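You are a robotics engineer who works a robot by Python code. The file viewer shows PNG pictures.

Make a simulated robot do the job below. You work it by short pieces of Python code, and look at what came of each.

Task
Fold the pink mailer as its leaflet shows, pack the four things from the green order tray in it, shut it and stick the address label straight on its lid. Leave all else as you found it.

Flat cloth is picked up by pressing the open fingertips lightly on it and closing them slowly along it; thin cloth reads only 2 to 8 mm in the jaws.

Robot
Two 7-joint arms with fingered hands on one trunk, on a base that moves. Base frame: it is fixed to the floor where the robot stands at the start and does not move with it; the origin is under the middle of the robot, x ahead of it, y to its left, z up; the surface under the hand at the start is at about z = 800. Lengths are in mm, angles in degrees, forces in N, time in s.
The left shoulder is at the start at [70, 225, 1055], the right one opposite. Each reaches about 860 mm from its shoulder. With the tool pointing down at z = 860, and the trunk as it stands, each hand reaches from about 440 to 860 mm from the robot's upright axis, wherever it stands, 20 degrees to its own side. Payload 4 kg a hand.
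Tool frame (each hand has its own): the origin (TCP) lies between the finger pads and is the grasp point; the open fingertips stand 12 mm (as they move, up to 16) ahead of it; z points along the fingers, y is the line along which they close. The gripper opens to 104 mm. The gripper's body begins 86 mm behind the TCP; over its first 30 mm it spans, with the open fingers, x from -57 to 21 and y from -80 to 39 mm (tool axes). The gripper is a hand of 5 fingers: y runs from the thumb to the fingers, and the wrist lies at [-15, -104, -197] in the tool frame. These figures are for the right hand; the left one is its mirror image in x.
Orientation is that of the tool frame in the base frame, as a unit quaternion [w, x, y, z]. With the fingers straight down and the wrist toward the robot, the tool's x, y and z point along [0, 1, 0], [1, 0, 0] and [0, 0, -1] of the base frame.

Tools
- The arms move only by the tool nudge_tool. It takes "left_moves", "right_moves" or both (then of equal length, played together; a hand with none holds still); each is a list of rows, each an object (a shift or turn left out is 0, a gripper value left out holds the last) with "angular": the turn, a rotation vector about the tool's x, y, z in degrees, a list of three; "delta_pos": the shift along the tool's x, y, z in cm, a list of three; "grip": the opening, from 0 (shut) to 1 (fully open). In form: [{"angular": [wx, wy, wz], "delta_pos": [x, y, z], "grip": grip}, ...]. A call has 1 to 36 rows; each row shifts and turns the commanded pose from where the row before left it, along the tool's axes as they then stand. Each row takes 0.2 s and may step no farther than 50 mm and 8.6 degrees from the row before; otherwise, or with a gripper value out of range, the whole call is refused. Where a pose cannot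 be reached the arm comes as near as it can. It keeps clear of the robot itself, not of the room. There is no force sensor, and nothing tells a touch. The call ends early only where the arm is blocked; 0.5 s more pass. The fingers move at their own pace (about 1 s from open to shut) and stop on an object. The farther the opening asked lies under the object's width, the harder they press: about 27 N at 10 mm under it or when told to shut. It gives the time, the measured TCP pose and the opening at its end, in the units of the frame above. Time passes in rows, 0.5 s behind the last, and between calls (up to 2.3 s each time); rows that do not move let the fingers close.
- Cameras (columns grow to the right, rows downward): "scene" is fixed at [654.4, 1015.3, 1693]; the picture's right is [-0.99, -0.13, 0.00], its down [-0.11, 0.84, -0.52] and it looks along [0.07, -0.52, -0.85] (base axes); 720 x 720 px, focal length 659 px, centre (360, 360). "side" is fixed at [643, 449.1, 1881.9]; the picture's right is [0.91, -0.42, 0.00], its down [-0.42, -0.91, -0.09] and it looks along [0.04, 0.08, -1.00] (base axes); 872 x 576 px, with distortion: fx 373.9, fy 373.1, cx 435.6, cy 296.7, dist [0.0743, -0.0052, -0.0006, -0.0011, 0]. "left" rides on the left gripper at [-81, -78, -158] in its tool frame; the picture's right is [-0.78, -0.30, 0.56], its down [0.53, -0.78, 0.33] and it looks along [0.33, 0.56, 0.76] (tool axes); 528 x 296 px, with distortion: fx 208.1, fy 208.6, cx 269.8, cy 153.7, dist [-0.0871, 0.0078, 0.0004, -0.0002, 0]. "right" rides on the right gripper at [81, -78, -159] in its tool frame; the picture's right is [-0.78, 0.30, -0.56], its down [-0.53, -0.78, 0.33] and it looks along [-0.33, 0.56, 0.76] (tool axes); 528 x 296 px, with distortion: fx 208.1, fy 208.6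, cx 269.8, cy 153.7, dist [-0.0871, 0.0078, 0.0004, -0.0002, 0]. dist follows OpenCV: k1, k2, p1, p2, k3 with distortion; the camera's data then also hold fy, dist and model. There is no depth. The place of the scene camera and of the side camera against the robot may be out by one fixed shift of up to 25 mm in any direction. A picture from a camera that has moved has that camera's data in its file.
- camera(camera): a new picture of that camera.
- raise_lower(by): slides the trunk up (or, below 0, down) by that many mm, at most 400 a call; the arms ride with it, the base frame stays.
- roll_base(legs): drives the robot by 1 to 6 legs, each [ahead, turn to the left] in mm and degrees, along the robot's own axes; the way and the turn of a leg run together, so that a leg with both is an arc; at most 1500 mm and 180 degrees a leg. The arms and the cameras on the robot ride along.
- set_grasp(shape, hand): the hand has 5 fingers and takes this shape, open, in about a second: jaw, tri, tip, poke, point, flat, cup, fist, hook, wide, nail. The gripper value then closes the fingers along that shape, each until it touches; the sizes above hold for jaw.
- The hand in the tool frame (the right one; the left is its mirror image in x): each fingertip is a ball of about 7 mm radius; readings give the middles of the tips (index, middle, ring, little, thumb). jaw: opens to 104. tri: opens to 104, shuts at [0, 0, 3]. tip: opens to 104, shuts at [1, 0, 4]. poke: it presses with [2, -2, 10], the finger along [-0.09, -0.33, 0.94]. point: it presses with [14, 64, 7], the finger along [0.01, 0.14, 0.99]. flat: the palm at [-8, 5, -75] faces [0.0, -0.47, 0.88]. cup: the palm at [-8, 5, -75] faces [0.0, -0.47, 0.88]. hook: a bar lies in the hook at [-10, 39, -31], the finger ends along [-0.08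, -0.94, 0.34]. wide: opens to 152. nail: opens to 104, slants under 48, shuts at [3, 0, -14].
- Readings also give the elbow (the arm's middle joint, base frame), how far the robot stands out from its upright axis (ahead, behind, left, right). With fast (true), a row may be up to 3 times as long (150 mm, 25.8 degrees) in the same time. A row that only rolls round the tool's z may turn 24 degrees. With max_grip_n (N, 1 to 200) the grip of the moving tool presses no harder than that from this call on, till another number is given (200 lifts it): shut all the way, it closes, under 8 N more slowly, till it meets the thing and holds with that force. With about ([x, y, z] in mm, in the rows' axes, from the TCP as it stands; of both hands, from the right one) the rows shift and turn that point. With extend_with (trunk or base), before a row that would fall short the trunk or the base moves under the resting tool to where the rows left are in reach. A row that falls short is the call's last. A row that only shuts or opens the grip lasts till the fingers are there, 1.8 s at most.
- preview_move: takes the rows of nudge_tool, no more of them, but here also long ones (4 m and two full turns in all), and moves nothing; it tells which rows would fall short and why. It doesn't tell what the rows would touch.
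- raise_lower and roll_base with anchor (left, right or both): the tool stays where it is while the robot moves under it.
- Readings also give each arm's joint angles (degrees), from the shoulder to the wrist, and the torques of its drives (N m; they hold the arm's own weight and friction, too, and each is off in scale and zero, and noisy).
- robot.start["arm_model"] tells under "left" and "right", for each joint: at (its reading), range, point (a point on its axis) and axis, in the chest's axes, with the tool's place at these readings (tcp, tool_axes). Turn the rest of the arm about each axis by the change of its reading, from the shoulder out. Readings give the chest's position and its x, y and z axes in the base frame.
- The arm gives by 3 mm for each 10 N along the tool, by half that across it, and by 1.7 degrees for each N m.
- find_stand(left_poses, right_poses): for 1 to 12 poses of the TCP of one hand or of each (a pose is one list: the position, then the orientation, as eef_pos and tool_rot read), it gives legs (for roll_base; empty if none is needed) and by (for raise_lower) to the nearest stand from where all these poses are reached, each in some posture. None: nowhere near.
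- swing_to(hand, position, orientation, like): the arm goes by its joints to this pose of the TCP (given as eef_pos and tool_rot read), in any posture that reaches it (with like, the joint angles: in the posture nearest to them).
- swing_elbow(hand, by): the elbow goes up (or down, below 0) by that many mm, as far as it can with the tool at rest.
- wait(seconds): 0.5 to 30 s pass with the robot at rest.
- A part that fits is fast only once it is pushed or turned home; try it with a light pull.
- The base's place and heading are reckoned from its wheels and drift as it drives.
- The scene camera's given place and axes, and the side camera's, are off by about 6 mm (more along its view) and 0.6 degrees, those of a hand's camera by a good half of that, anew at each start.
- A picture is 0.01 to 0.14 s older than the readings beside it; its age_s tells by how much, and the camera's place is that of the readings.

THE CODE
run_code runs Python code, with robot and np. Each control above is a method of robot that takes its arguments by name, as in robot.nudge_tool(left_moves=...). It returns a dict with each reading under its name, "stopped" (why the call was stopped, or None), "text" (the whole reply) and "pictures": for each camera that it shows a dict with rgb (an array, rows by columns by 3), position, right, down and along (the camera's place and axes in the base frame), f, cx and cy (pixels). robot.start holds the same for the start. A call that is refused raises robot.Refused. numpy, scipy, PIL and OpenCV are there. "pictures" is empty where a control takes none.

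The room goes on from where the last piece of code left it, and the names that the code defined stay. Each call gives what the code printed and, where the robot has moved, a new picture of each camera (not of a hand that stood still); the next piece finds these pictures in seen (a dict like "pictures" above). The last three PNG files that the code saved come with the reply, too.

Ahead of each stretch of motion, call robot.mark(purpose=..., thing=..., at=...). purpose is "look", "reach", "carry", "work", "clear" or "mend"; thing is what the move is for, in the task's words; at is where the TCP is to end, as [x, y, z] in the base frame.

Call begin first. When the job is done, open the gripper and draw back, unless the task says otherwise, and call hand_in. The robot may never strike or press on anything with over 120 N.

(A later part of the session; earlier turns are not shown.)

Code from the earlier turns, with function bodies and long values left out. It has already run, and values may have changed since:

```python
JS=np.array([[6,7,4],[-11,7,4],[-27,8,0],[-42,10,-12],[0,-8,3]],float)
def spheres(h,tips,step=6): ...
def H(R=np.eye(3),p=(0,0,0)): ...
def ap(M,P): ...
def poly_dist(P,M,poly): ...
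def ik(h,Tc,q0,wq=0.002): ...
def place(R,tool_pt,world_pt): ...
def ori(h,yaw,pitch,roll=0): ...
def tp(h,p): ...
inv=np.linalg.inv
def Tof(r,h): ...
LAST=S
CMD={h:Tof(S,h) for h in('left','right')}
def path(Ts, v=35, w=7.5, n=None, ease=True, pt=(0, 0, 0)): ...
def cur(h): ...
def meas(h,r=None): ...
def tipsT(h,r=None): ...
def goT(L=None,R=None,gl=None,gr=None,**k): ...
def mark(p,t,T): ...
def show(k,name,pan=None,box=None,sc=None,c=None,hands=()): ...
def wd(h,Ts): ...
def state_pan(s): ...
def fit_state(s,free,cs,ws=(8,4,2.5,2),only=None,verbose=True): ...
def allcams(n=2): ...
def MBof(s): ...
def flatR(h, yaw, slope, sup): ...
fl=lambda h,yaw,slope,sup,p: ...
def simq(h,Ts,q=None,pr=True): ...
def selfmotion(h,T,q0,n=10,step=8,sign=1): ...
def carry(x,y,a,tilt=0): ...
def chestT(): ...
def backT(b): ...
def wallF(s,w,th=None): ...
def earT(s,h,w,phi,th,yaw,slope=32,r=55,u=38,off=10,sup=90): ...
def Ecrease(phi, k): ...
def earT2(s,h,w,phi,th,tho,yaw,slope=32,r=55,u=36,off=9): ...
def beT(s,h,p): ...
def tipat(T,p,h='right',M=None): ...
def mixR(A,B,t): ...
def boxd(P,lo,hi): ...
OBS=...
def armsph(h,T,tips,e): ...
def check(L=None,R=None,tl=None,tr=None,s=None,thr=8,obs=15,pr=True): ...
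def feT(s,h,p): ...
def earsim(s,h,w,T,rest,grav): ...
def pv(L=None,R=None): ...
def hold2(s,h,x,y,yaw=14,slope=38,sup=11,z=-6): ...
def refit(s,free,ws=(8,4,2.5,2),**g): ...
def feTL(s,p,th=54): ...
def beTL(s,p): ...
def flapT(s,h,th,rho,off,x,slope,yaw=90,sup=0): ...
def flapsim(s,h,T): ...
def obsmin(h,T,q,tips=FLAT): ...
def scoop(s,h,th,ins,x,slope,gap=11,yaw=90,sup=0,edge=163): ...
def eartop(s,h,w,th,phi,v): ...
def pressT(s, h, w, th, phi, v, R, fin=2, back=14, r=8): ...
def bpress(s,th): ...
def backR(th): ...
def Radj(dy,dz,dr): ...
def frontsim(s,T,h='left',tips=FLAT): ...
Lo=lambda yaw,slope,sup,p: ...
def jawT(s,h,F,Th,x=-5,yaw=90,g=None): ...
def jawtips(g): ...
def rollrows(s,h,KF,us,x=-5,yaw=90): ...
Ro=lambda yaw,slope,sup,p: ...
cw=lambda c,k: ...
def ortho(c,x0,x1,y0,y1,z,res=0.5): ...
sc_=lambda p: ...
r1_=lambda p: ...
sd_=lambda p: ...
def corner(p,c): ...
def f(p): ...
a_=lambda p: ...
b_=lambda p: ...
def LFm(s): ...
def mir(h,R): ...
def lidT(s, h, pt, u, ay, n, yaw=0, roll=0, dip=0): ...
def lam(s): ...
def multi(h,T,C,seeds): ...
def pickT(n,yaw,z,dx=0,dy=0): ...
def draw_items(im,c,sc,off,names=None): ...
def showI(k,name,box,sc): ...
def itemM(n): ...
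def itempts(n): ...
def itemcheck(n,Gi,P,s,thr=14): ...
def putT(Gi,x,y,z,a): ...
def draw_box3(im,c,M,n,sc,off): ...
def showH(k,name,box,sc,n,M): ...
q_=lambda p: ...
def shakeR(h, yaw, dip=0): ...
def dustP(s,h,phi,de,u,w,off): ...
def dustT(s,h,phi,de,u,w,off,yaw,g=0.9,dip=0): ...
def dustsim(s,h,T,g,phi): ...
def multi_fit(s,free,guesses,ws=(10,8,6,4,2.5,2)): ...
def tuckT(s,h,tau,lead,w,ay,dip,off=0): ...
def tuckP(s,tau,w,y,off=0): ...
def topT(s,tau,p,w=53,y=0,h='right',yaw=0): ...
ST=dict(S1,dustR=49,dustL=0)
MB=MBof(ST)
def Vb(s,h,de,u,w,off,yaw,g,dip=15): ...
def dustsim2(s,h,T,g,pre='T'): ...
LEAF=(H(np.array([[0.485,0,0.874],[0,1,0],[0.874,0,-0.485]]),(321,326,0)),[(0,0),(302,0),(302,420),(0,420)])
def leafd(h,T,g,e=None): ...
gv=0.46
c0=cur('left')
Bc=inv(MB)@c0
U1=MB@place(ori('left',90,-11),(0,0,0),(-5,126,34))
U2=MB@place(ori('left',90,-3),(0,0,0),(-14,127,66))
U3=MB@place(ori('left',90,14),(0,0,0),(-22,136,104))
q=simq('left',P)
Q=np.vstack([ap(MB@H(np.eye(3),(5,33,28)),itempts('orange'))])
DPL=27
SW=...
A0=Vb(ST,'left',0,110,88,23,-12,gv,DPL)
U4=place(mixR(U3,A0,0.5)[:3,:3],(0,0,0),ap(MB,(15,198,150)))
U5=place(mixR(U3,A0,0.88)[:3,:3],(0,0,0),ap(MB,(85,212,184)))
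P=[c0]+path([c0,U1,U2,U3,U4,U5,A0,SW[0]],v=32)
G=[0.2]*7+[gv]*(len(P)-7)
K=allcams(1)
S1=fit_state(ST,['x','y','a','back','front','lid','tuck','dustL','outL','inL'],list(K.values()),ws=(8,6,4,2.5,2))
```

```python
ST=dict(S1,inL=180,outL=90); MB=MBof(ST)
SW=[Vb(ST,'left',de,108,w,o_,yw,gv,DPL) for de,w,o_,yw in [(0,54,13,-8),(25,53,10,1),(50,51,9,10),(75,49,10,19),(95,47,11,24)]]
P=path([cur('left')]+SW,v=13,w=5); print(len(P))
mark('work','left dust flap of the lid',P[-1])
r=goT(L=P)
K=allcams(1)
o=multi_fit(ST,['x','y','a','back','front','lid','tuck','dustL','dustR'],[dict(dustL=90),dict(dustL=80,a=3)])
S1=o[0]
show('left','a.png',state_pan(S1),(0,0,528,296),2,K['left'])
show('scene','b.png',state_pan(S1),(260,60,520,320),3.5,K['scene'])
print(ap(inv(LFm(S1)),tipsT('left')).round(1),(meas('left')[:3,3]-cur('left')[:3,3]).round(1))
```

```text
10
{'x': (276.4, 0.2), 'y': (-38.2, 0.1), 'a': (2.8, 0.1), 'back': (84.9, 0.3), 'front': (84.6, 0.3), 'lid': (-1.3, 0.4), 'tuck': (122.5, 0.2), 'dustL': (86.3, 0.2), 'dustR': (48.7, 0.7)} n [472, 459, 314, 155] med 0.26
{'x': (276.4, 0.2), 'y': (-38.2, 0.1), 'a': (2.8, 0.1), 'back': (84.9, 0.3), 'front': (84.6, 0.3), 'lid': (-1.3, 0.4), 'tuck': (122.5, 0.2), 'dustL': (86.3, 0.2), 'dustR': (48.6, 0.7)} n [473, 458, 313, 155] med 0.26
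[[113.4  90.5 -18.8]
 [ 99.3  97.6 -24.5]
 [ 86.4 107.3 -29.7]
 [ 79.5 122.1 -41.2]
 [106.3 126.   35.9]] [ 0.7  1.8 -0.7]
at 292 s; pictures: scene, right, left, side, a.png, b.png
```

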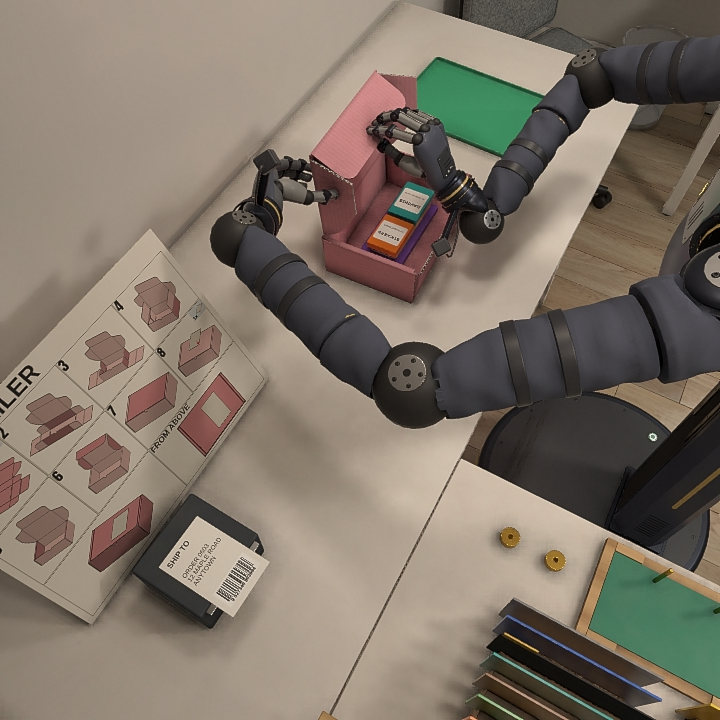

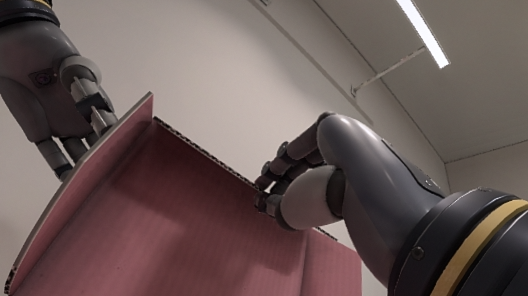

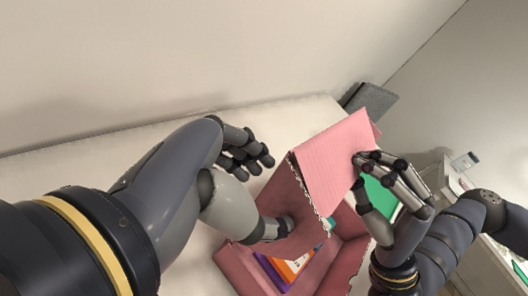

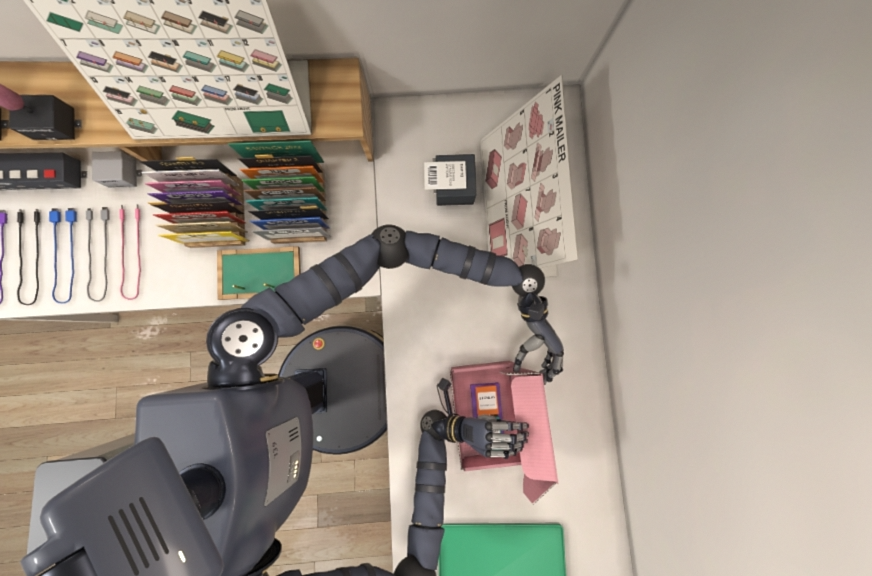

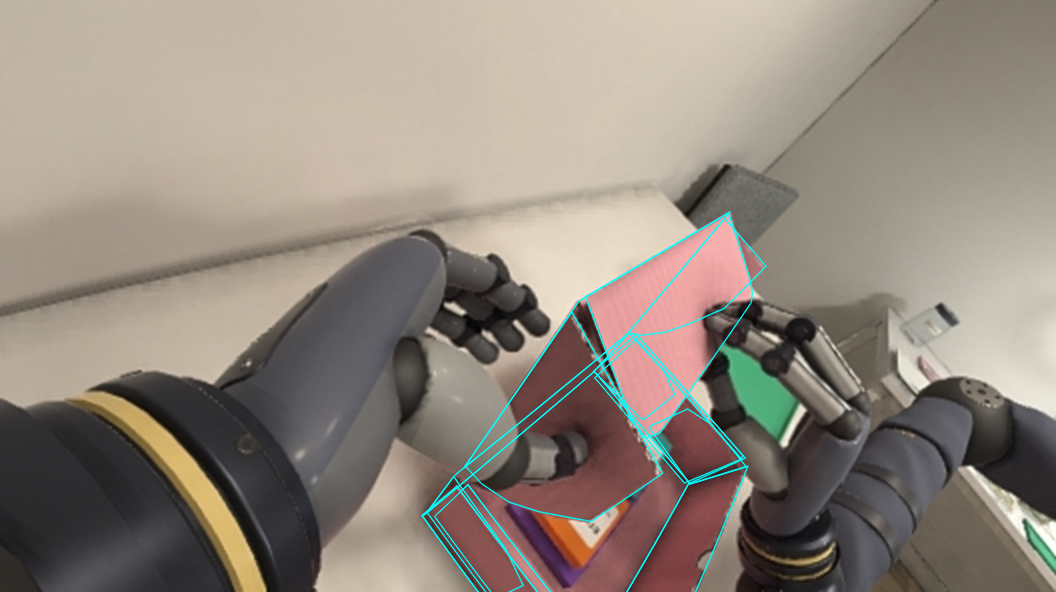

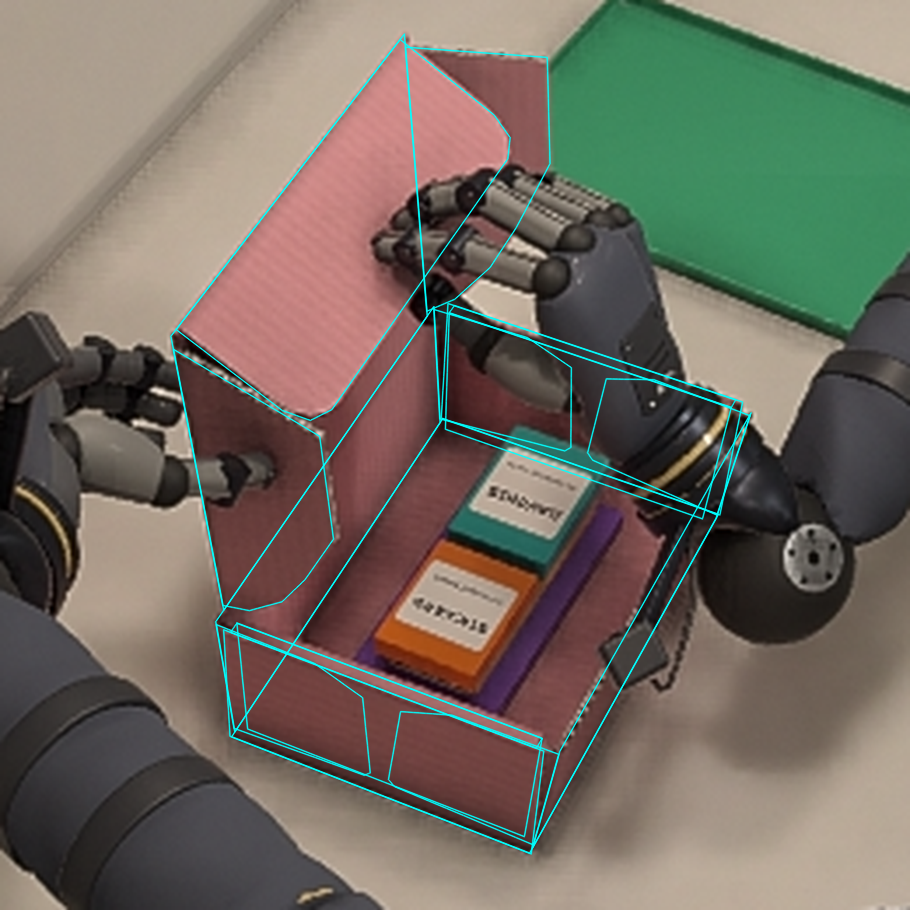

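```python
ST=dict(S1); MB=MBof(ST)
def Rp(s,de,u,w,off,yaw=58,p=60,g=0.0,h='right'): return place(MBof(s)[:3,:3]@ori(h,yaw,p),tp(h,jawtips(g)[0]),dustP(s,h,s['lid'],de,u,w,off))
SX=dict(ST,back=86,lid=0,tuck=61,dustL=42)
c0=cur('right'); off=meas('right')[:3,3]-c0[:3,3]; print(off.round(1)); CMD['right']=Tof(LAST,'right'); c0=cur('right'); print(ap(inv(MB),c0[:3,3]).round())
R1=MB@place(ori('right',-3,80),(0,0,0),(42,2,236)); R2=MB@place(ori('right',2,74),(0,0,0),(8,-8,250)); R3=MB@place(ori('right',25,66),(0,0,0),(-22,-100,232)); R4=MB@place(ori('right',50,61),(0,0,0),(10,-190,190)); R5=Rp(SX,49,112,54,17)
Pa=path([c0,R1,R2],v=14,ease=False); Pb=path([R2,R3,R4,R5],v=36); P=Pa+Pb; G=[0.5]*(len(Pa)+1)+[0.0]*(len(Pb)-1); print(len(Pa),len(P))
check(R=P,tr=[jawtips(x) for x in G],s=SX,thr=12); q=simq('right',P)
cl=cur('left'); L1=Vb(SX,'left',68,112,44,11,20,gv,DPL-3); L2=Vb(SX,'left',48,116,50,11,20,gv,DPL-6)
PLf=path([cl,L1,L2],v=12); print(len(PLf),[leafd('left',T,gv)[0] for T in PLf]); simq('left',PLf)
print(dustsim2(SX,'right',R5,0,'IMRLT'),dustsim2(SX,'right',Rp(SX,90,112,48,10),0,'IMRLT'),dustsim2(SX,'left',L2,gv))
```

```text
[-0.3 -1.6  4.4]
[ 55.  -2. 214.]
5 15
0  r:tuck/M2:-8
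1  r:tuck/I2:-8
2  r:tuck/R3:-8
3  r:tuck/M3:-3
4  r:tuck/M3:9
11  r:IK56
12  r:IK105
13  r:IK135 r:dustR/I3:4
14  r:IK145 r:dustR/I3:9
end q {'left': [67, 37, -67, 60, 135, -59, -1], 'right': [105, 42, -146, 83, -105, -64, 171]}
   ([62, 18, -101, 97, -62, -94, 104], [75, -341, 228], 0)
   ([64, 22, -98, 108, -54, -92, 99], [74, -361, 239], 0)
   ([65, 26, -98, 117, -50, -91, 96], [67, -387, 248], 0)
   ([67, 41, -101, 126, -50, -78, 105], [31, -461, 277], 0)
   ([72, 60, -105, 128, -58, -53, 124], [-36, -531, 319], 0)
   ([74, 69, -105, 114, -97, -36, 169], [-82, -558, 339], 0)
   ([107, 53, -146, 97, -106, -58, 171], [-7, -515, 426], 105)
   ([105, 42, -146, 83, -105, -64, 171], [41, -469, 432], 145)
   ([105, 42, -146, 83, -105, -64, 171], [41, -469, 432], 145)
5 [64, 72, 75, 66, 62]
   ([66, 39, -67, 63, 135, -56, 1], [52, 387, 280], 0)
   ([64, 43, -66, 68, 135, -51, 4], [38, 404, 278], 0)
   ([63, 45, -66, 71, 136, -48, 5], [27, 414, 277], 0)
   ([62, 45, -64, 69, 138, -50, 4], [27, 413, 274], 0)
   ([62, 44, -64, 67, 139, -51, 3], [28, 412, 273], 0)
   ([62, 44, -64, 67, 139, -51, 3], [28, 412, 273], 0)
(41, 'I2', 'u', 124, 'w', 69) (87, 'I3', 'u', 112, 'w', 49) (45, 'T3', 'u', 116, 'w', 51)
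at 292 s; pictures: none, as the robot has not moved
```

```python
print(LAST['right_joint angles'])
for yaw,p in [(30,35),(35,45),(40,30),(25,50),(45,20)]:
    R5=Rp(SX,49,112,54,17,yaw,p); R3=MB@place(ori('right',yaw*0.45,74+(p-74)*0.5),(0,0,0),(-22,-100,232)); R4=MB@place(ori('right',yaw*0.9,p+4),(0,0,0),(10,-185,195))
    P=Pa+path([R2,R3,R4,R5],v=36); LOW=[Rp(dict(SX,lid=l),90,112,48,10,yaw,p) for l in (0,15,30,45,55)]
    TI=MB@place(ori('right',10,50),(0,0,0),(-70,-10,135))
    q=np.array(LAST['right_joint angles'],float); out=[]
    for i,T in enumerate(P+LOW+path([LOW[-1],TI])):
        q,e,pts=ik('right',inv(chestT())@T,q); out.append((q.round().astype(int).tolist(),round(e)))
    print(yaw,p,out[len(P)-1],out[len(P)+4],out[-1],'min|q6|',min(abs(o_[0][5]) for o_ in out),[dustsim2(SX,'right',T,0,'IMRLT') for T in (R5,Rp(SX,70,112,50,10,yaw,p),LOW[0])])
    check(R=LOW,tr=JS,s=[dict(SX,lid=l,dustR=90,dustL=90) for l in (0,15,30,45,55)],thr=1.5,pr=False)
```

```text
[60.6, 16.1, -102.7, 90.2, -67.1, -96.2, 108.5]
30 35 ([94, 60, -111, 108, 1, -14, 90], 0) ([72, 64, -104, 123, -23, -29, 99], 0) ([56, 33, -101, 128, -38, -86, 94], 0) min|q6| 14 [(44, 'I2', 'u', 128, 'w', 62), (69, 'I2', 'u', 128, 'w', 58), (87, 'I3', 'u', 112, 'w', 49)]
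35 45 ([75, 63, -93, 105, -61, -8, 141], 0) ([72, 64, -110, 118, -63, -29, 134], 0) ([62, 32, -108, 128, -36, -89, 99], 0) min|q6| 8 [(44, 'I2', 'u', 127, 'w', 65), (68, 'I2', 'u', 127, 'w', 61), (87, 'I3', 'u', 112, 'w', 49)]
40 30 ([108, 55, -126, 101, 10, 2, 86], 0) ([81, 64, -109, 118, -8, -13, 86], 0) ([51, 34, -96, 128, -40, -83, 90], 0) min|q6| 0 [(43, 'I2', 'u', 129, 'w', 61), (69, 'I2', 'u', 129, 'w', 57), (87, 'I3', 'u', 112, 'w', 49)]
25 50 ([77, 62, -101, 111, -45, -27, 126], 0) ([64, 62, -107, 121, -57, -45, 124], 0) ([58, 33, -103, 128, -37, -87, 95], 0) min|q6| 27 [(46, 'I2', 'u', 132, 'w', 70), (70, 'I2', 'u', 132, 'w', 67), (87, 'I3', 'u', 112, 'w', 49)]
45 20 ([122, 42, -146, 95, 17, 13, 90], 0) ([107, 54, -134, 115, 8, -8, 83], 0) ([60, 33, -105, 128, -37, -88, 97], 0) min|q6| 1 [(43, 'I2', 'u', 129, 'w', 59), (70, 'I2', 'u', 129, 'w', 54), (89, 'I2', 'u', 129, 'w', 52)]
at 292 s; pictures: none, as the robot has not moved
```

```python
YR,PR=27,50
R5=Rp(SX,49,102,54,19,YR,PR); R3=MB@place(ori('right',12,62),(0,0,0),(-22,-100,228)); R4=MB@place(ori('right',24,53),(0,0,0),(2,-180,190))
Pa=path([c0,R1,R2],v=14,ease=False); Pb=path([R2,R3,R4,R5],v=36); P=Pa+Pb; G=[0.5]*(len(Pa)+1)+[0.0]*(len(Pb)-1)
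check(R=P[4:],tr=[jawtips(x) for x in G[4:]],s=SX,thr=10)
print(dustsim2(SX,'right',R5,0,'IMRLT'))
mark('reach','both dust flaps of the lid',P[-1])
# the left eases first; the right starts opening two rows later
r=goT(L=PLf,R=[c0]*3+P,gr=[0.0]*3+G,max_grip_n=200)
K=allcams(1)
o=multi_fit(SX,['x','y','a','back','front','lid','tuck','dustL','dustR'],[dict(),dict(tuck=50,lid=4)])
S1=o[0]
show('right','a.png',state_pan(S1),(0,0,528,296),2,K['right'])
show('scene','b.png',state_pan(S1),(260,40,520,320),3.5,K['scene'])
for h in ('left','right'): print(ap(inv(LFm(S1)),tipsT(h)).round(1).tolist(),(meas(h)[:3,3]-cur(h)[:3,3]).round(1),LAST[h+'_joint angles'])
```

```text
0  r:tuck/M3:9
8  r:dustR/I3:2
9  r:dustR/I2:3
end q {'left': [67, 37, -67, 60, 135, -59, -1], 'right': [75, 62, -100, 108, -53, -25, 132]}
(47, 'I2', 'u', 128, 'w', 74)
{'x': (285.2, 0.2), 'y': (-38.8, 0.1), 'a': (8.0, 0.0), 'back': (84.6, 0.2), 'front': (86.4, 0.2), 'lid': (0.6, 0.3), 'tuck': (72.8, 0.3), 'dustL': (52.2, 0.4), 'dustR': (47.5, 0.6)} n [693, 556, 402, 437] med 0.28
{'x': (285.2, 0.2), 'y': (-38.8, 0.1), 'a': (8.0, 0.0), 'back': (84.6, 0.2), 'front': (86.4, 0.2), 'lid': (0.6, 0.3), 'tuck': (72.8, 0.3), 'dustL': (52.2, 0.4), 'dustR': (47.5, 0.6)} n [692, 556, 402, 437] med 0.28
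[[119.3, 120.4, -28.8], [104.2, 126.4, -32.8], [90.1, 135.1, -36.4], [80.9, 149.8, -46.4], [114.7, 150.6, 25.2]] [ 2.2 -0.1 -2. ] [62.3, 44.8, -64.7, 67.7, 139.4, -50.9, 2.3]
[[90.8, -165.8, 56.3], [88.4, -181.8, 52.9], [91.7, -199.1, 48.0], [101.2, -216.2, 49.4], [89.2, -173.0, 58.6]] [-0.3  1.7 -7.4] [72.5, 61.6, -97.5, 108.2, -52.6, -24.2, 131.5]
at 296 s; pictures: scene, right, left, side, a.png, b.png
```

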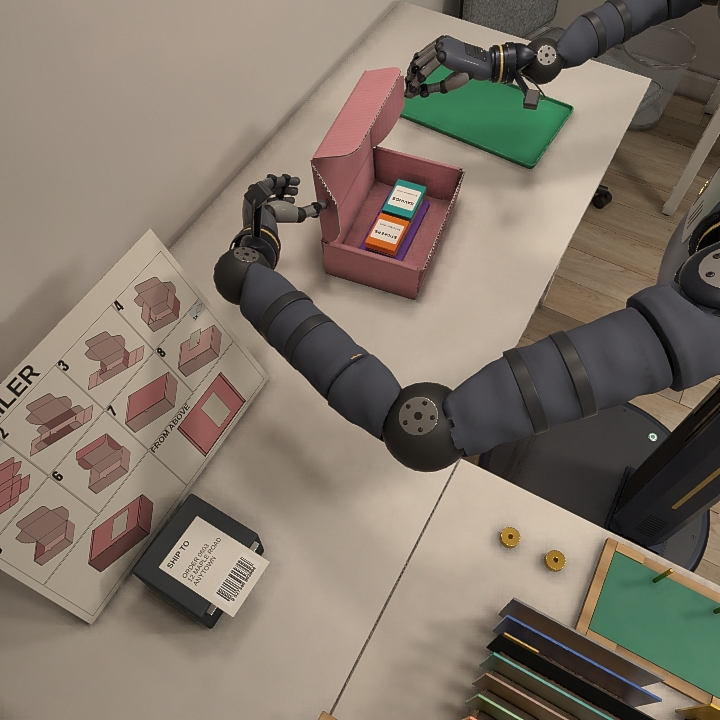

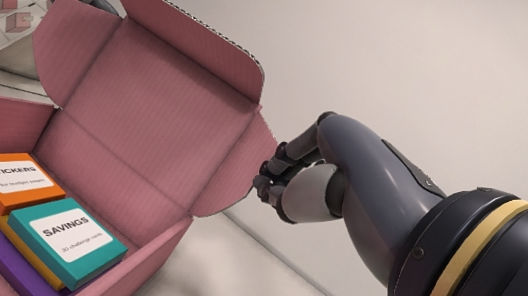

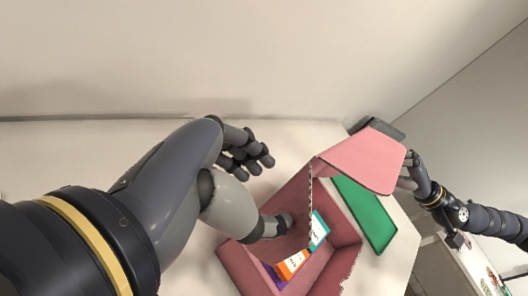

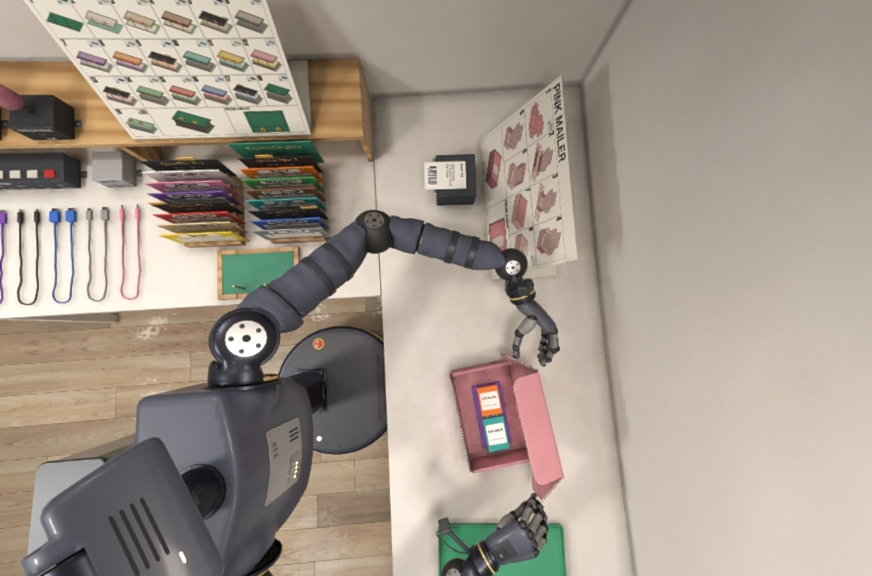

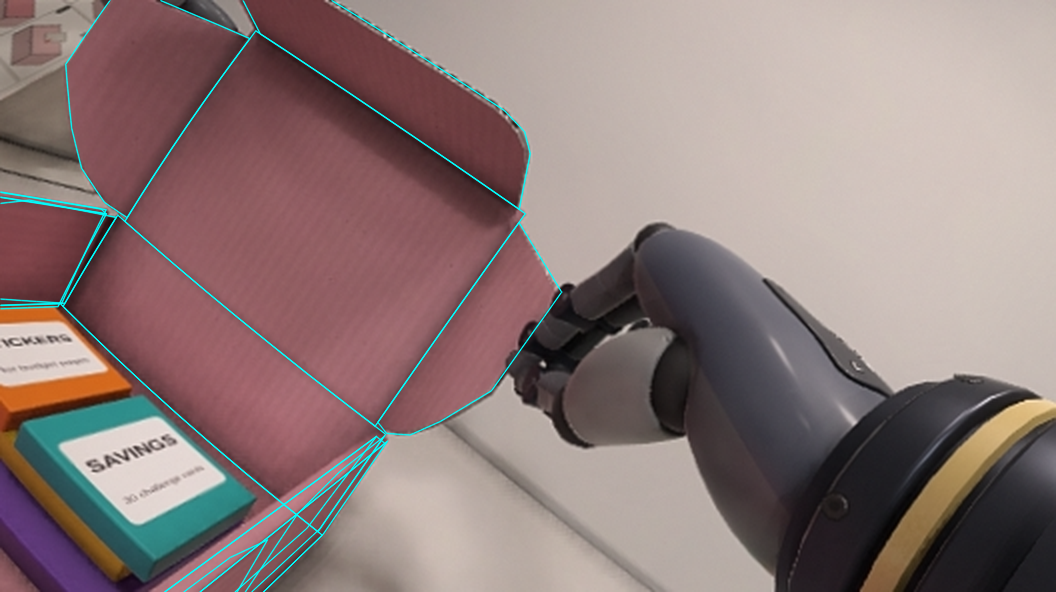

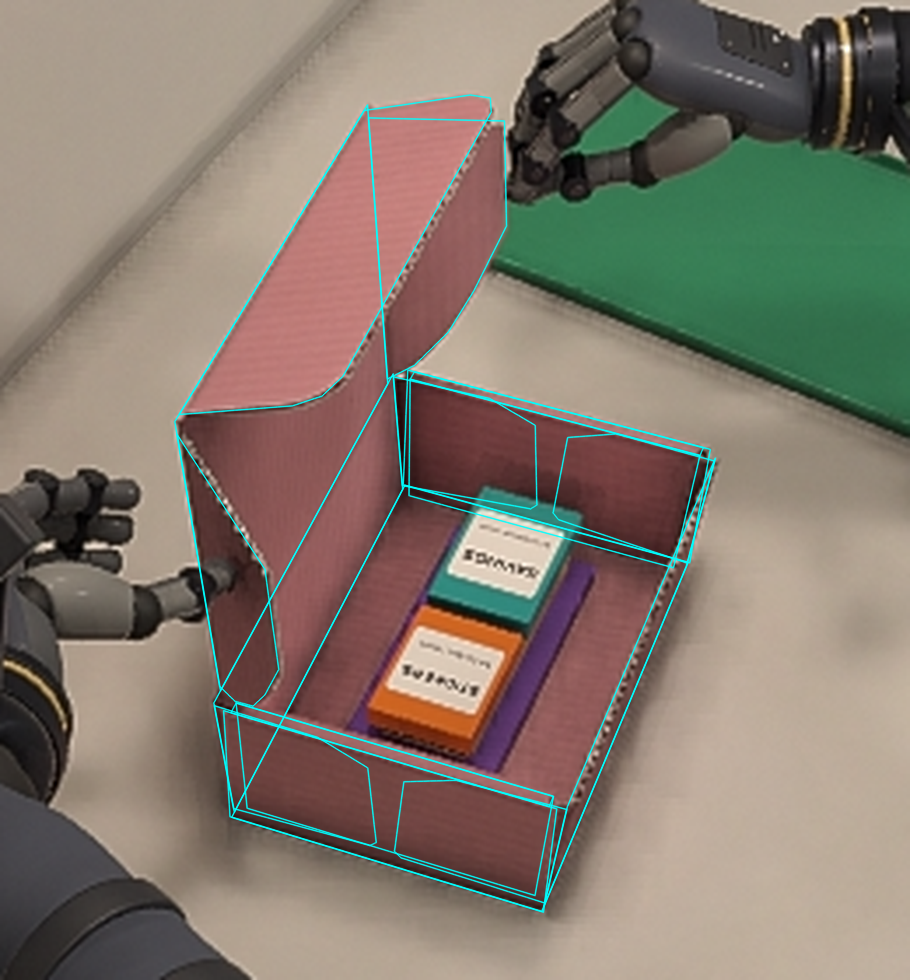

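```python
ST=dict(S1); MB=MBof(ST)
for h in ('left','right'): CMD[h]=Tof(LAST,h)
YR,PR=23,53
c0=cur('right'); cl=cur('left')
RA=Rp(ST,47.5,98,72,21,YR,PR); RB=Rp(ST,47.5,102,56,20,YR,PR)
print([dustsim2(ST,'right',T,0,'IMRLT') for T in (c0,RA,RB)])
Pa=path([c0,RA,RB],v=9,ease=False)
steps=[(58,1,52),(70,3,51),(81,6,50),(90,9,49)]
RR=[Rp(dict(ST,lid=l),de,103,w,o_,YR,PR) for (de,l,w),o_ in zip(steps,(16,13,10.5,9))]
LL=[Vb(dict(ST,lid=l),'left',de,116,w-2,10,yw,gv,dp) for (de,l,w),yw,dp in zip(steps,(17,20,23,25),(21,20,19,18))]
for (de,l,w),a,b in zip(steps,LL,RR): s=dict(ST,lid=l); print(de,dustsim2(s,'left',a,gv),dustsim2(s,'right',b,0,'IMRLT'),ap(inv(LFm(s))@a,tp('left',jawtips(gv)))[0].round(),leafd('left',a,gv))
n=8; PR_=Pa+path([RB]+RR,n=n); PL_=[cl]*len(Pa)+path([cl]+LL,n=n); print(len(PR_),len(PL_))
check(L=PL_,R=PR_,tl=jawtips(gv),tr=JS)
```

```text
[(51, 'I3', 'u', 92, 'w', 75), (35, 'I3', 'u', 98, 'w', 75), (45, 'I2', 'u', 121, 'w', 73)]
58 (56, 'T3', 'u', 116, 'w', 51) (57, 'I2', 'u', 128, 'w', 74) [121. 128. -22.] (89, 'wrist')
70 (68, 'T3', 'u', 116, 'w', 50) (68, 'I2', 'u', 129, 'w', 73) [121. 116. -15.] (92, 'wrist')
81 (79, 'T3', 'u', 116, 'w', 49) (78, 'I2', 'u', 117, 'w', 62) [121. 105. -11.] (96, 'wrist')
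90 (88, 'T3', 'u', 116, 'w', 48) (89, 'I3', 'u', 103, 'w', 50) [121.  96.  -9.] (99, 'wrist')
13 13
end q {'left': [56, 48, -62, 81, 140, -41, -2], 'right': [70, 58, -97, 111, -53, -31, 128]}
at 296 s; pictures: none, as the robot has not moved
```

```python
RA=Rp(ST,47.5,93,72,20,YR,PR); RB=Rp(ST,47.5,94,56,20,YR,PR)
Pa=path([c0,RA,RB],v=10,ease=False)
RR=[Rp(dict(ST,lid=l),de,95,w,o_,YR,PR) for (de,l,w),o_ in zip(steps,(16,13,10.5,9))]
PR_=Pa+path([RB]+RR,n=n); PL_=[cl]*len(Pa)+path([cl]+LL,n=n); print(len(PR_),len(PL_))
mark('work','both dust flaps of the lid',PR_[-1])
r=goT(L=PL_,R=PR_)
K=allcams(1)
o=multi_fit(ST,['x','y','a','back','front','lid','tuck','dustL','dustR'],[dict(dustL=88,dustR=88,lid=9),dict(dustL=88,dustR=88,lid=3,back=90)])
S1=o[0]
show('right','a.png',state_pan(S1),(0,0,528,296),2,K['right'])
show('scene','b.png',state_pan(S1),(260,40,520,320),3.5,K['scene'])
def rep(s):
    for h in ('left','right'): print(ap(inv(LFm(s)),tipsT(h))[[0,1,4]].round(1).tolist(),(meas(h)[:3,3]-cur(h)[:3,3]).round(1),LAST[h+'_joint angles'])
    print('lambda',round(lam(s),1))
rep(S1)
```

```text
12 12
{'x': (278.8, 0.2), 'y': (-40.1, 0.1), 'a': (10.2, 0.0), 'back': (86.3, 0.2), 'front': (86.2, 0.2), 'lid': (5.4, 0.3), 'tuck': (73.4, 0.2), 'dustL': (88.3, 0.4), 'dustR': (88.5, 0.2)} n [579, 501, 387, 459] med 0.27
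{'x': (278.8, 0.2), 'y': (-40.1, 0.1), 'a': (10.2, 0.0), 'back': (86.3, 0.2), 'front': (86.2, 0.2), 'lid': (5.5, 0.3), 'tuck': (73.4, 0.2), 'dustL': (88.3, 0.4), 'dustR': (88.5, 0.2)} n [580, 502, 387, 459] med 0.27
[[123.0, 91.0, -15.6], [107.5, 95.9, -19.8], [117.2, 122.8, 39.6]] [-0.9 -0.4  2.5] [55.7, 48.2, -60.9, 81.6, 138.5, -40.6, -0.6]
[[92.4, -124.8, 46.4], [88.3, -143.0, 47.1], [92.9, -132.1, 49.7]] [ 1.3 -1.2 -0.3] [70.5, 57.6, -98.4, 110.7, -53.4, -31.4, 128.5]
lambda 88.2
at 299 s; pictures: scene, right, left, side, a.png, b.png
```

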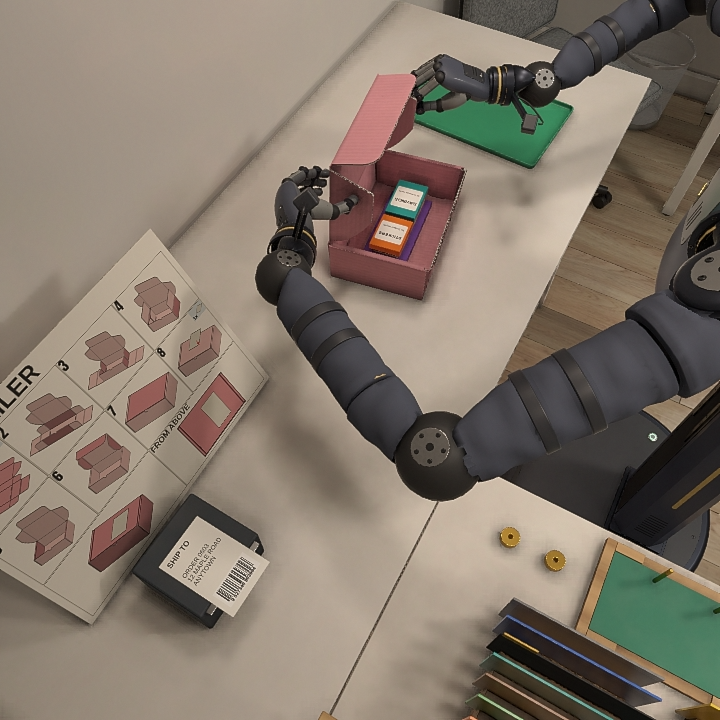

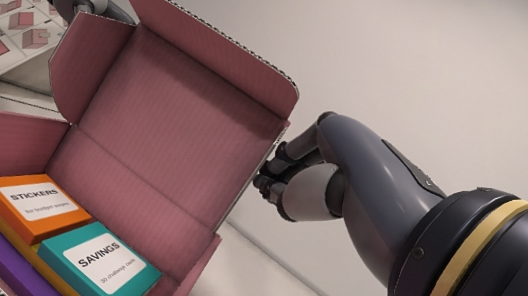

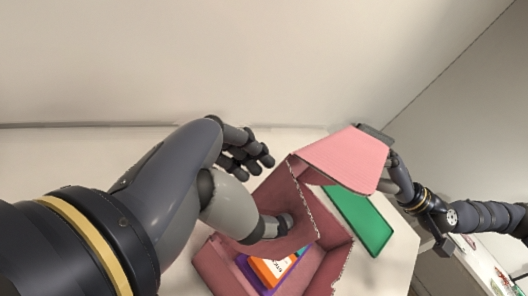

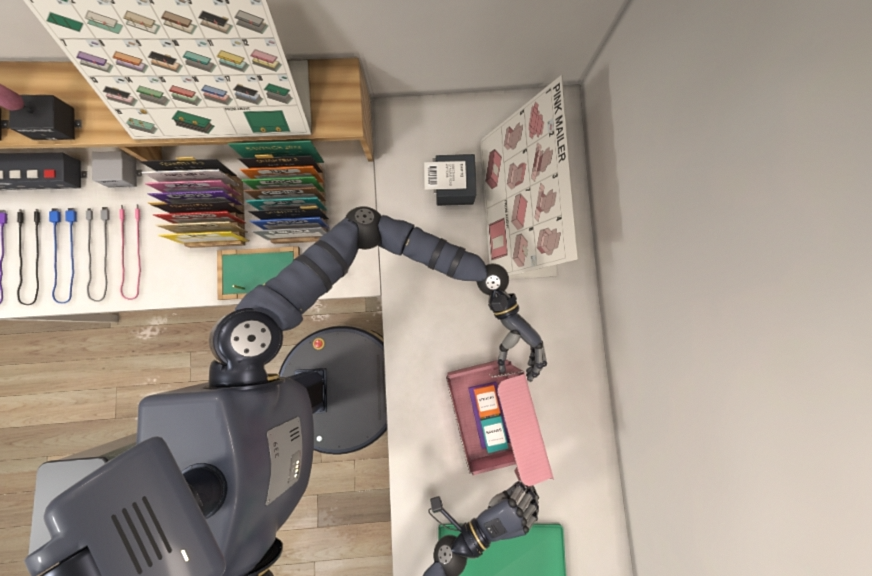

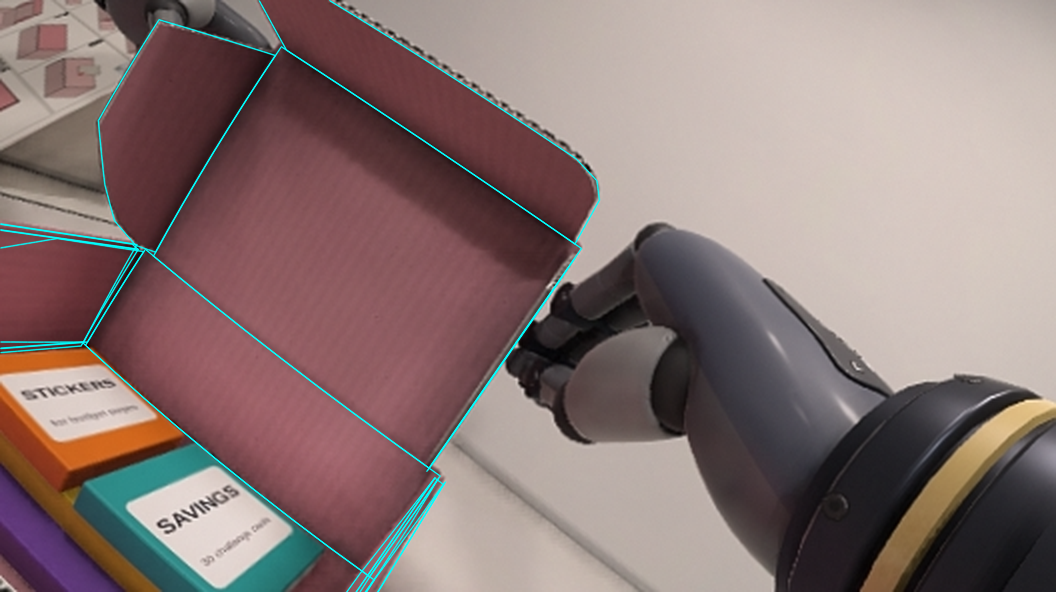

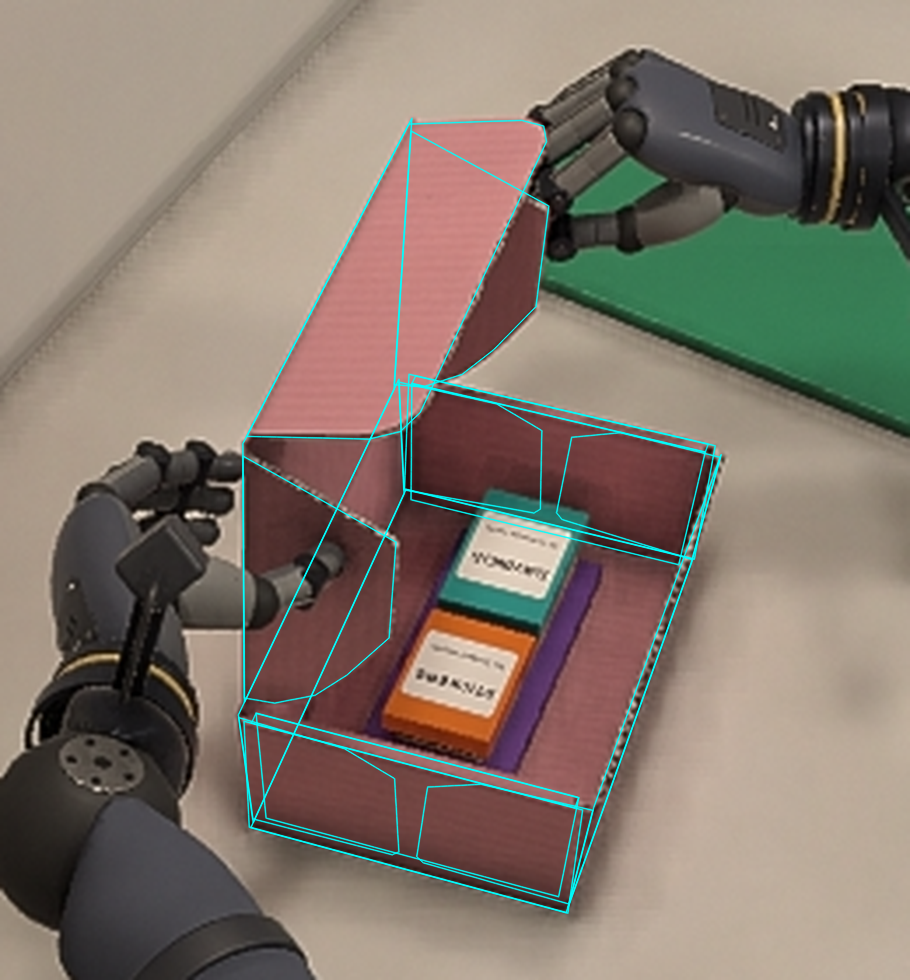

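```python
ST=dict(S1); MB=MBof(ST)
def follow(h,s0,s1,T,pt,d=(0,0,0),rot=True):
    # carry tool point pt with the lid from state s0 to s1, shifted by d=(du, d|y|, dn) in lid coordinates
    sy=1 if h=='left' else -1; A0,A1=LFm(s0),LFm(s1); q=ap(inv(A0)@T,pt)+np.array([d[0],sy*d[1],d[2]])
    R=(A1@inv(A0)@T)[:3,:3] if rot else T[:3,:3]
    return place(R,pt,ap(A1,q))
ptL=tp('left',jawtips(gv)[4]); ptR=JS[0]
cl,c0=cur('left'),cur('right'); n=9
PL_=[];PR_=[]
for f in np.cumsum([0.5,1,1,1,1,1,1,1,0.5])/8:
    s=dict(ST,lid=ST['lid']+26*f)
    PL_.append(follow('left',ST,s,cl,ptL,(0,-1.5*min(1,2*f),7.5*min(1,2*f)))); PR_.append(follow('right',ST,s,c0,ptR,(4*f,-1.5*min(1,2*f),5*f),rot=False))
check(L=PL_,R=PR_,tl=jawtips(gv),tr=JS)
mark('work','lid of the pink mailer',PL_[-1])
r=goT(L=PL_,R=PR_)
K=allcams(1)
o=multi_fit(ST,['x','y','a','back','front','lid','tuck','dustL','dustR'],[dict(lid=ST['lid']+22,back=90),dict(lid=ST['lid']+14,back=90,x=ST['x']-15,a=13)])
S1=o[0]
show('right','a.png',state_pan(S1),(0,0,528,296),2,K['right'])
show('scene','b.png',state_pan(S1),(280,60,520,320),3.5,K['scene'])
rep(S1)
```

```text
end q {'left': [39, 53, -50, 98, 137, -28, -27], 'right': [65, 61, -100, 115, -61, -36, 131]}
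{'x': (270.9, 0.2), 'y': (-42.7, 0.1), 'a': (12.3, 0.1), 'back': (90.0, 0.2), 'front': (86.4, 0.2), 'lid': (18.7, 0.3), 'tuck': (85.2, 0.2), 'dustL': (90.4, 0.4), 'dustR': (90.6, 0.2)} n [455, 524, 369, 437] med 0.4
{'x': (270.9, 0.2), 'y': (-42.7, 0.1), 'a': (12.3, 0.1), 'back': (89.9, 0.2), 'front': (86.4, 0.2), 'lid': (18.7, 0.3), 'tuck': (69.8, 0.2), 'dustL': (90.2, 0.4), 'dustR': (90.5, 0.2)} n [466, 526, 384, 433] med 0.42
[[117.2, 89.3, -7.8], [101.4, 94.4, -11.9], [100.7, 123.7, 45.0]] [-0.7  0.5  1. ] [38.7, 52.8, -49.8, 98.4, 136.9, -28.0, -27.4]
[[84.0, -121.6, 57.6], [80.4, -139.8, 60.1], [86.3, -129.9, 61.3]] [ 1.3 -0.5  0.2] [63.7, 60.6, -98.6, 114.8, -60.7, -35.6, 130.1]
lambda 71.3
at 301 s; pictures: scene, right, left, side, a.png, b.png
```

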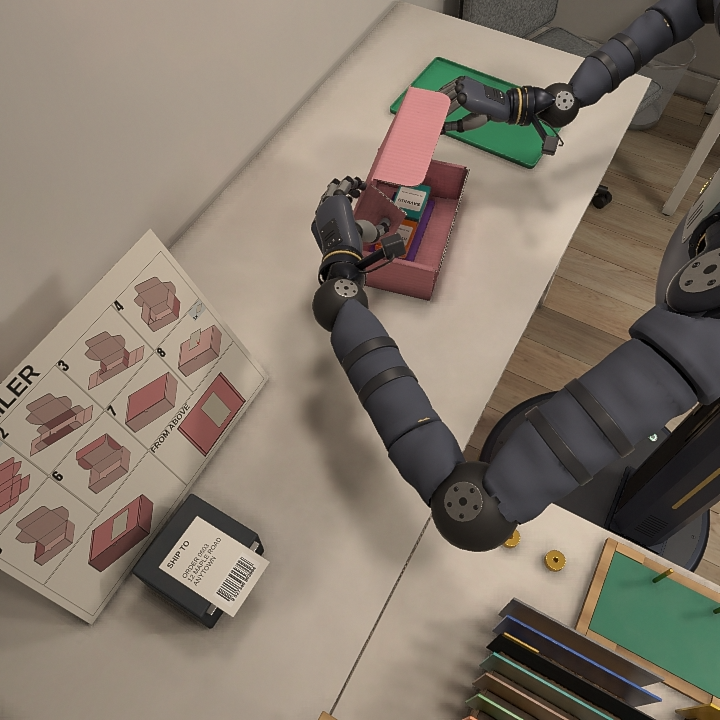

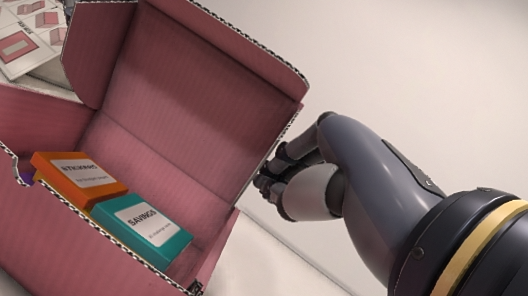

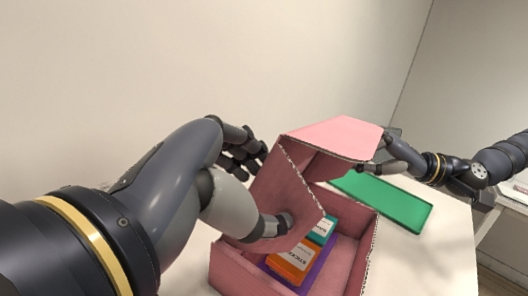

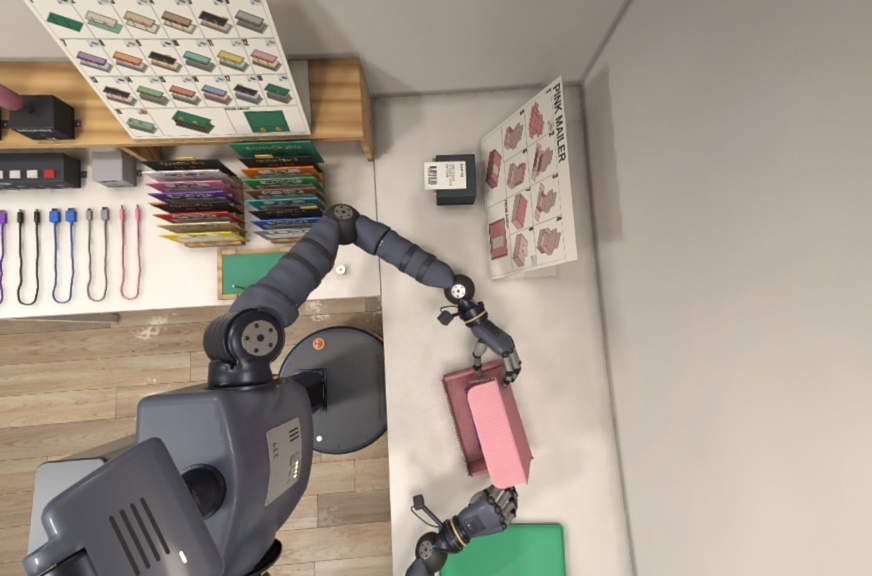

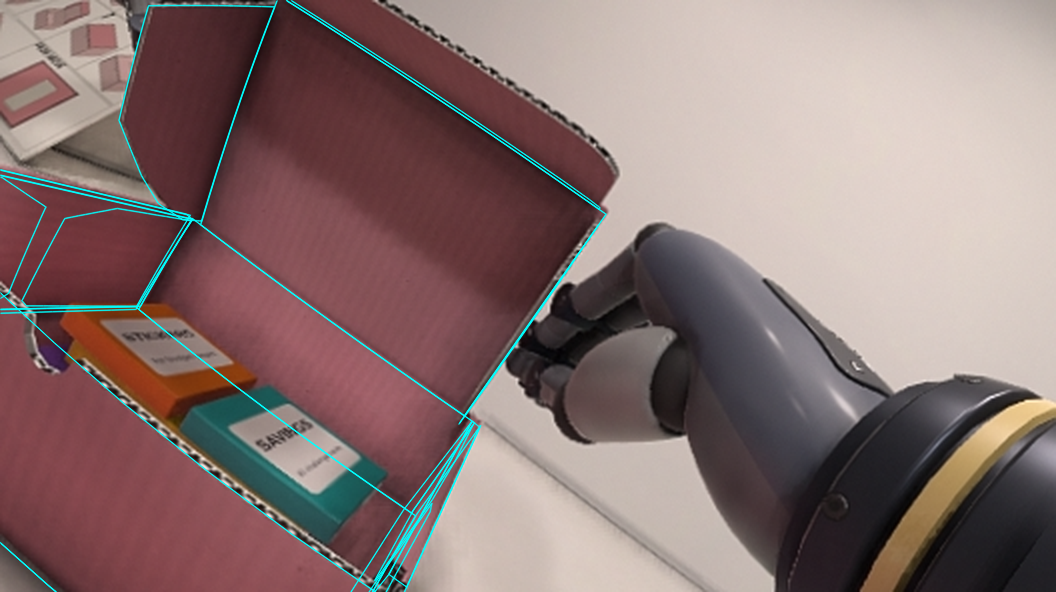

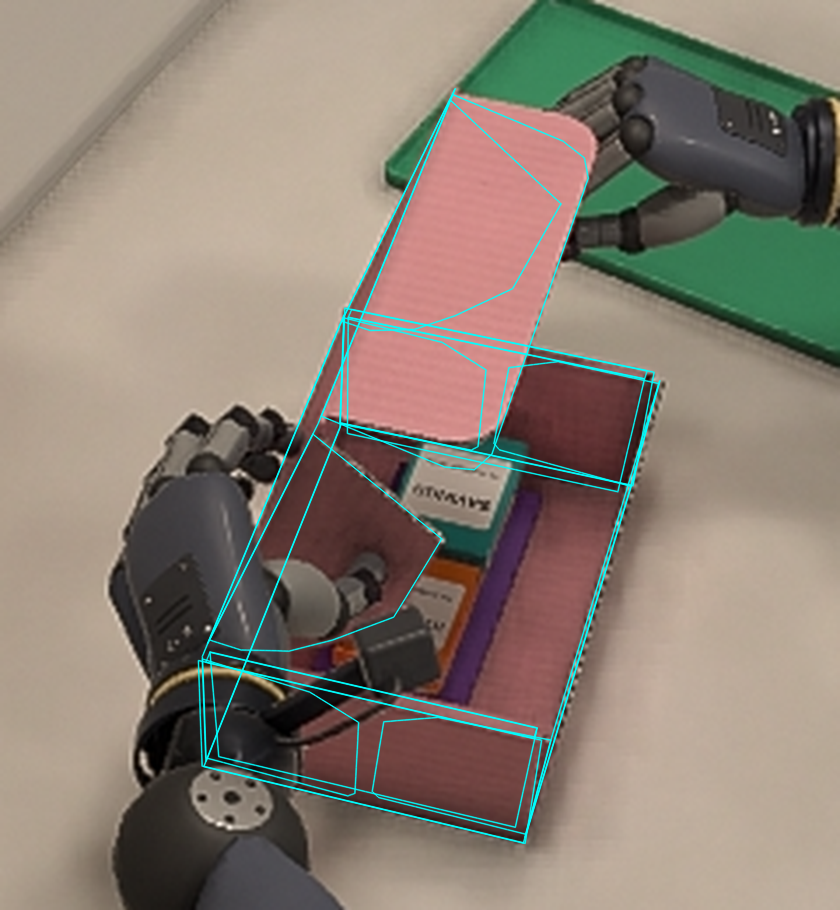

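```python
ST=dict(o[1],tuck=71); MB=MBof(ST)
cl,c0=cur('left'),cur('right')
PL_=[];PR_=[];SS=[]
for f in np.cumsum([0.5,1,1,1,1,1,1,1,1,1,0.5])/10:
    s=dict(ST,lid=ST['lid']+32*f); SS.append(s)
    PL_.append(follow('left',ST,s,cl,ptL,(10*f,0,0))); PR_.append(follow('right',ST,s,c0,ptR,(14*f,0,-10*f),rot=False))
check(L=PL_[::2],R=PR_[::2],tl=jawtips(gv),tr=JS,s=SS[::2],thr=8); simq('left',PL_)
mark('work','lid of the pink mailer',PL_[-1])
```

```text
0  l:lid/I3:-2 l:dustL/T3:0 r:dustR/I3:0
1  l:lid/I3:-2 l:dustL/T3:0 r:dustR/I3:0
2  l:lid/I3:-2 l:dustL/T3:0 r:dustR/I3:0
3  l:lid/I3:-2 l:dustL/T3:0 r:dustR/I3:0
4  l:lid/I3:-2 l:dustL/T3:0 r:dustR/I3:0
5  l:racks/upper:8 l:lid/I3:-2 l:dustL/T3:0 r:dustR/I3:0 r:outR/T3:5 r:brR/T3:5 r:inR/T3:8
end q {'left': [14, 46, -31, 107, 135, -28, -67], 'right': [58, 61, -100, 114, -70, -40, 135]}
   ([38, 52, -49, 98, 137, -28, -29], [-53, 447, 220], 0)
   ([35, 52, -47, 100, 137, -27, -33], [-59, 448, 215], 0)
   ([33, 52, -45, 101, 136, -27, -37], [-65, 448, 210], 0)
   ([31, 52, -44, 102, 136, -26, -41], [-72, 447, 204], 0)
   ([28, 52, -42, 103, 136, -26, -44], [-79, 446, 198], 0)
   ([26, 51, -40, 104, 136, -26, -48], [-85, 444, 191], 0)
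   ([23, 50, -38, 105, 136, -26, -53], [-93, 441, 184], 0)
   ([20, 49, -35, 106, 135, -26, -57], [-100, 438, 176], 0)
   ([18, 48, -33, 106, 135, -27, -61], [-107, 435, 169], 0)
   ([15, 47, -31, 107, 135, -27, -65], [-115, 430, 161], 0)
   ([14, 46, -30, 107, 135, -28, -67], [-119, 428, 157], 0)
   ([14, 46, -30, 107, 135, -28, -67], [-119, 428, 157], 0)
at 301 s; pictures: none, as the robot has not moved
```

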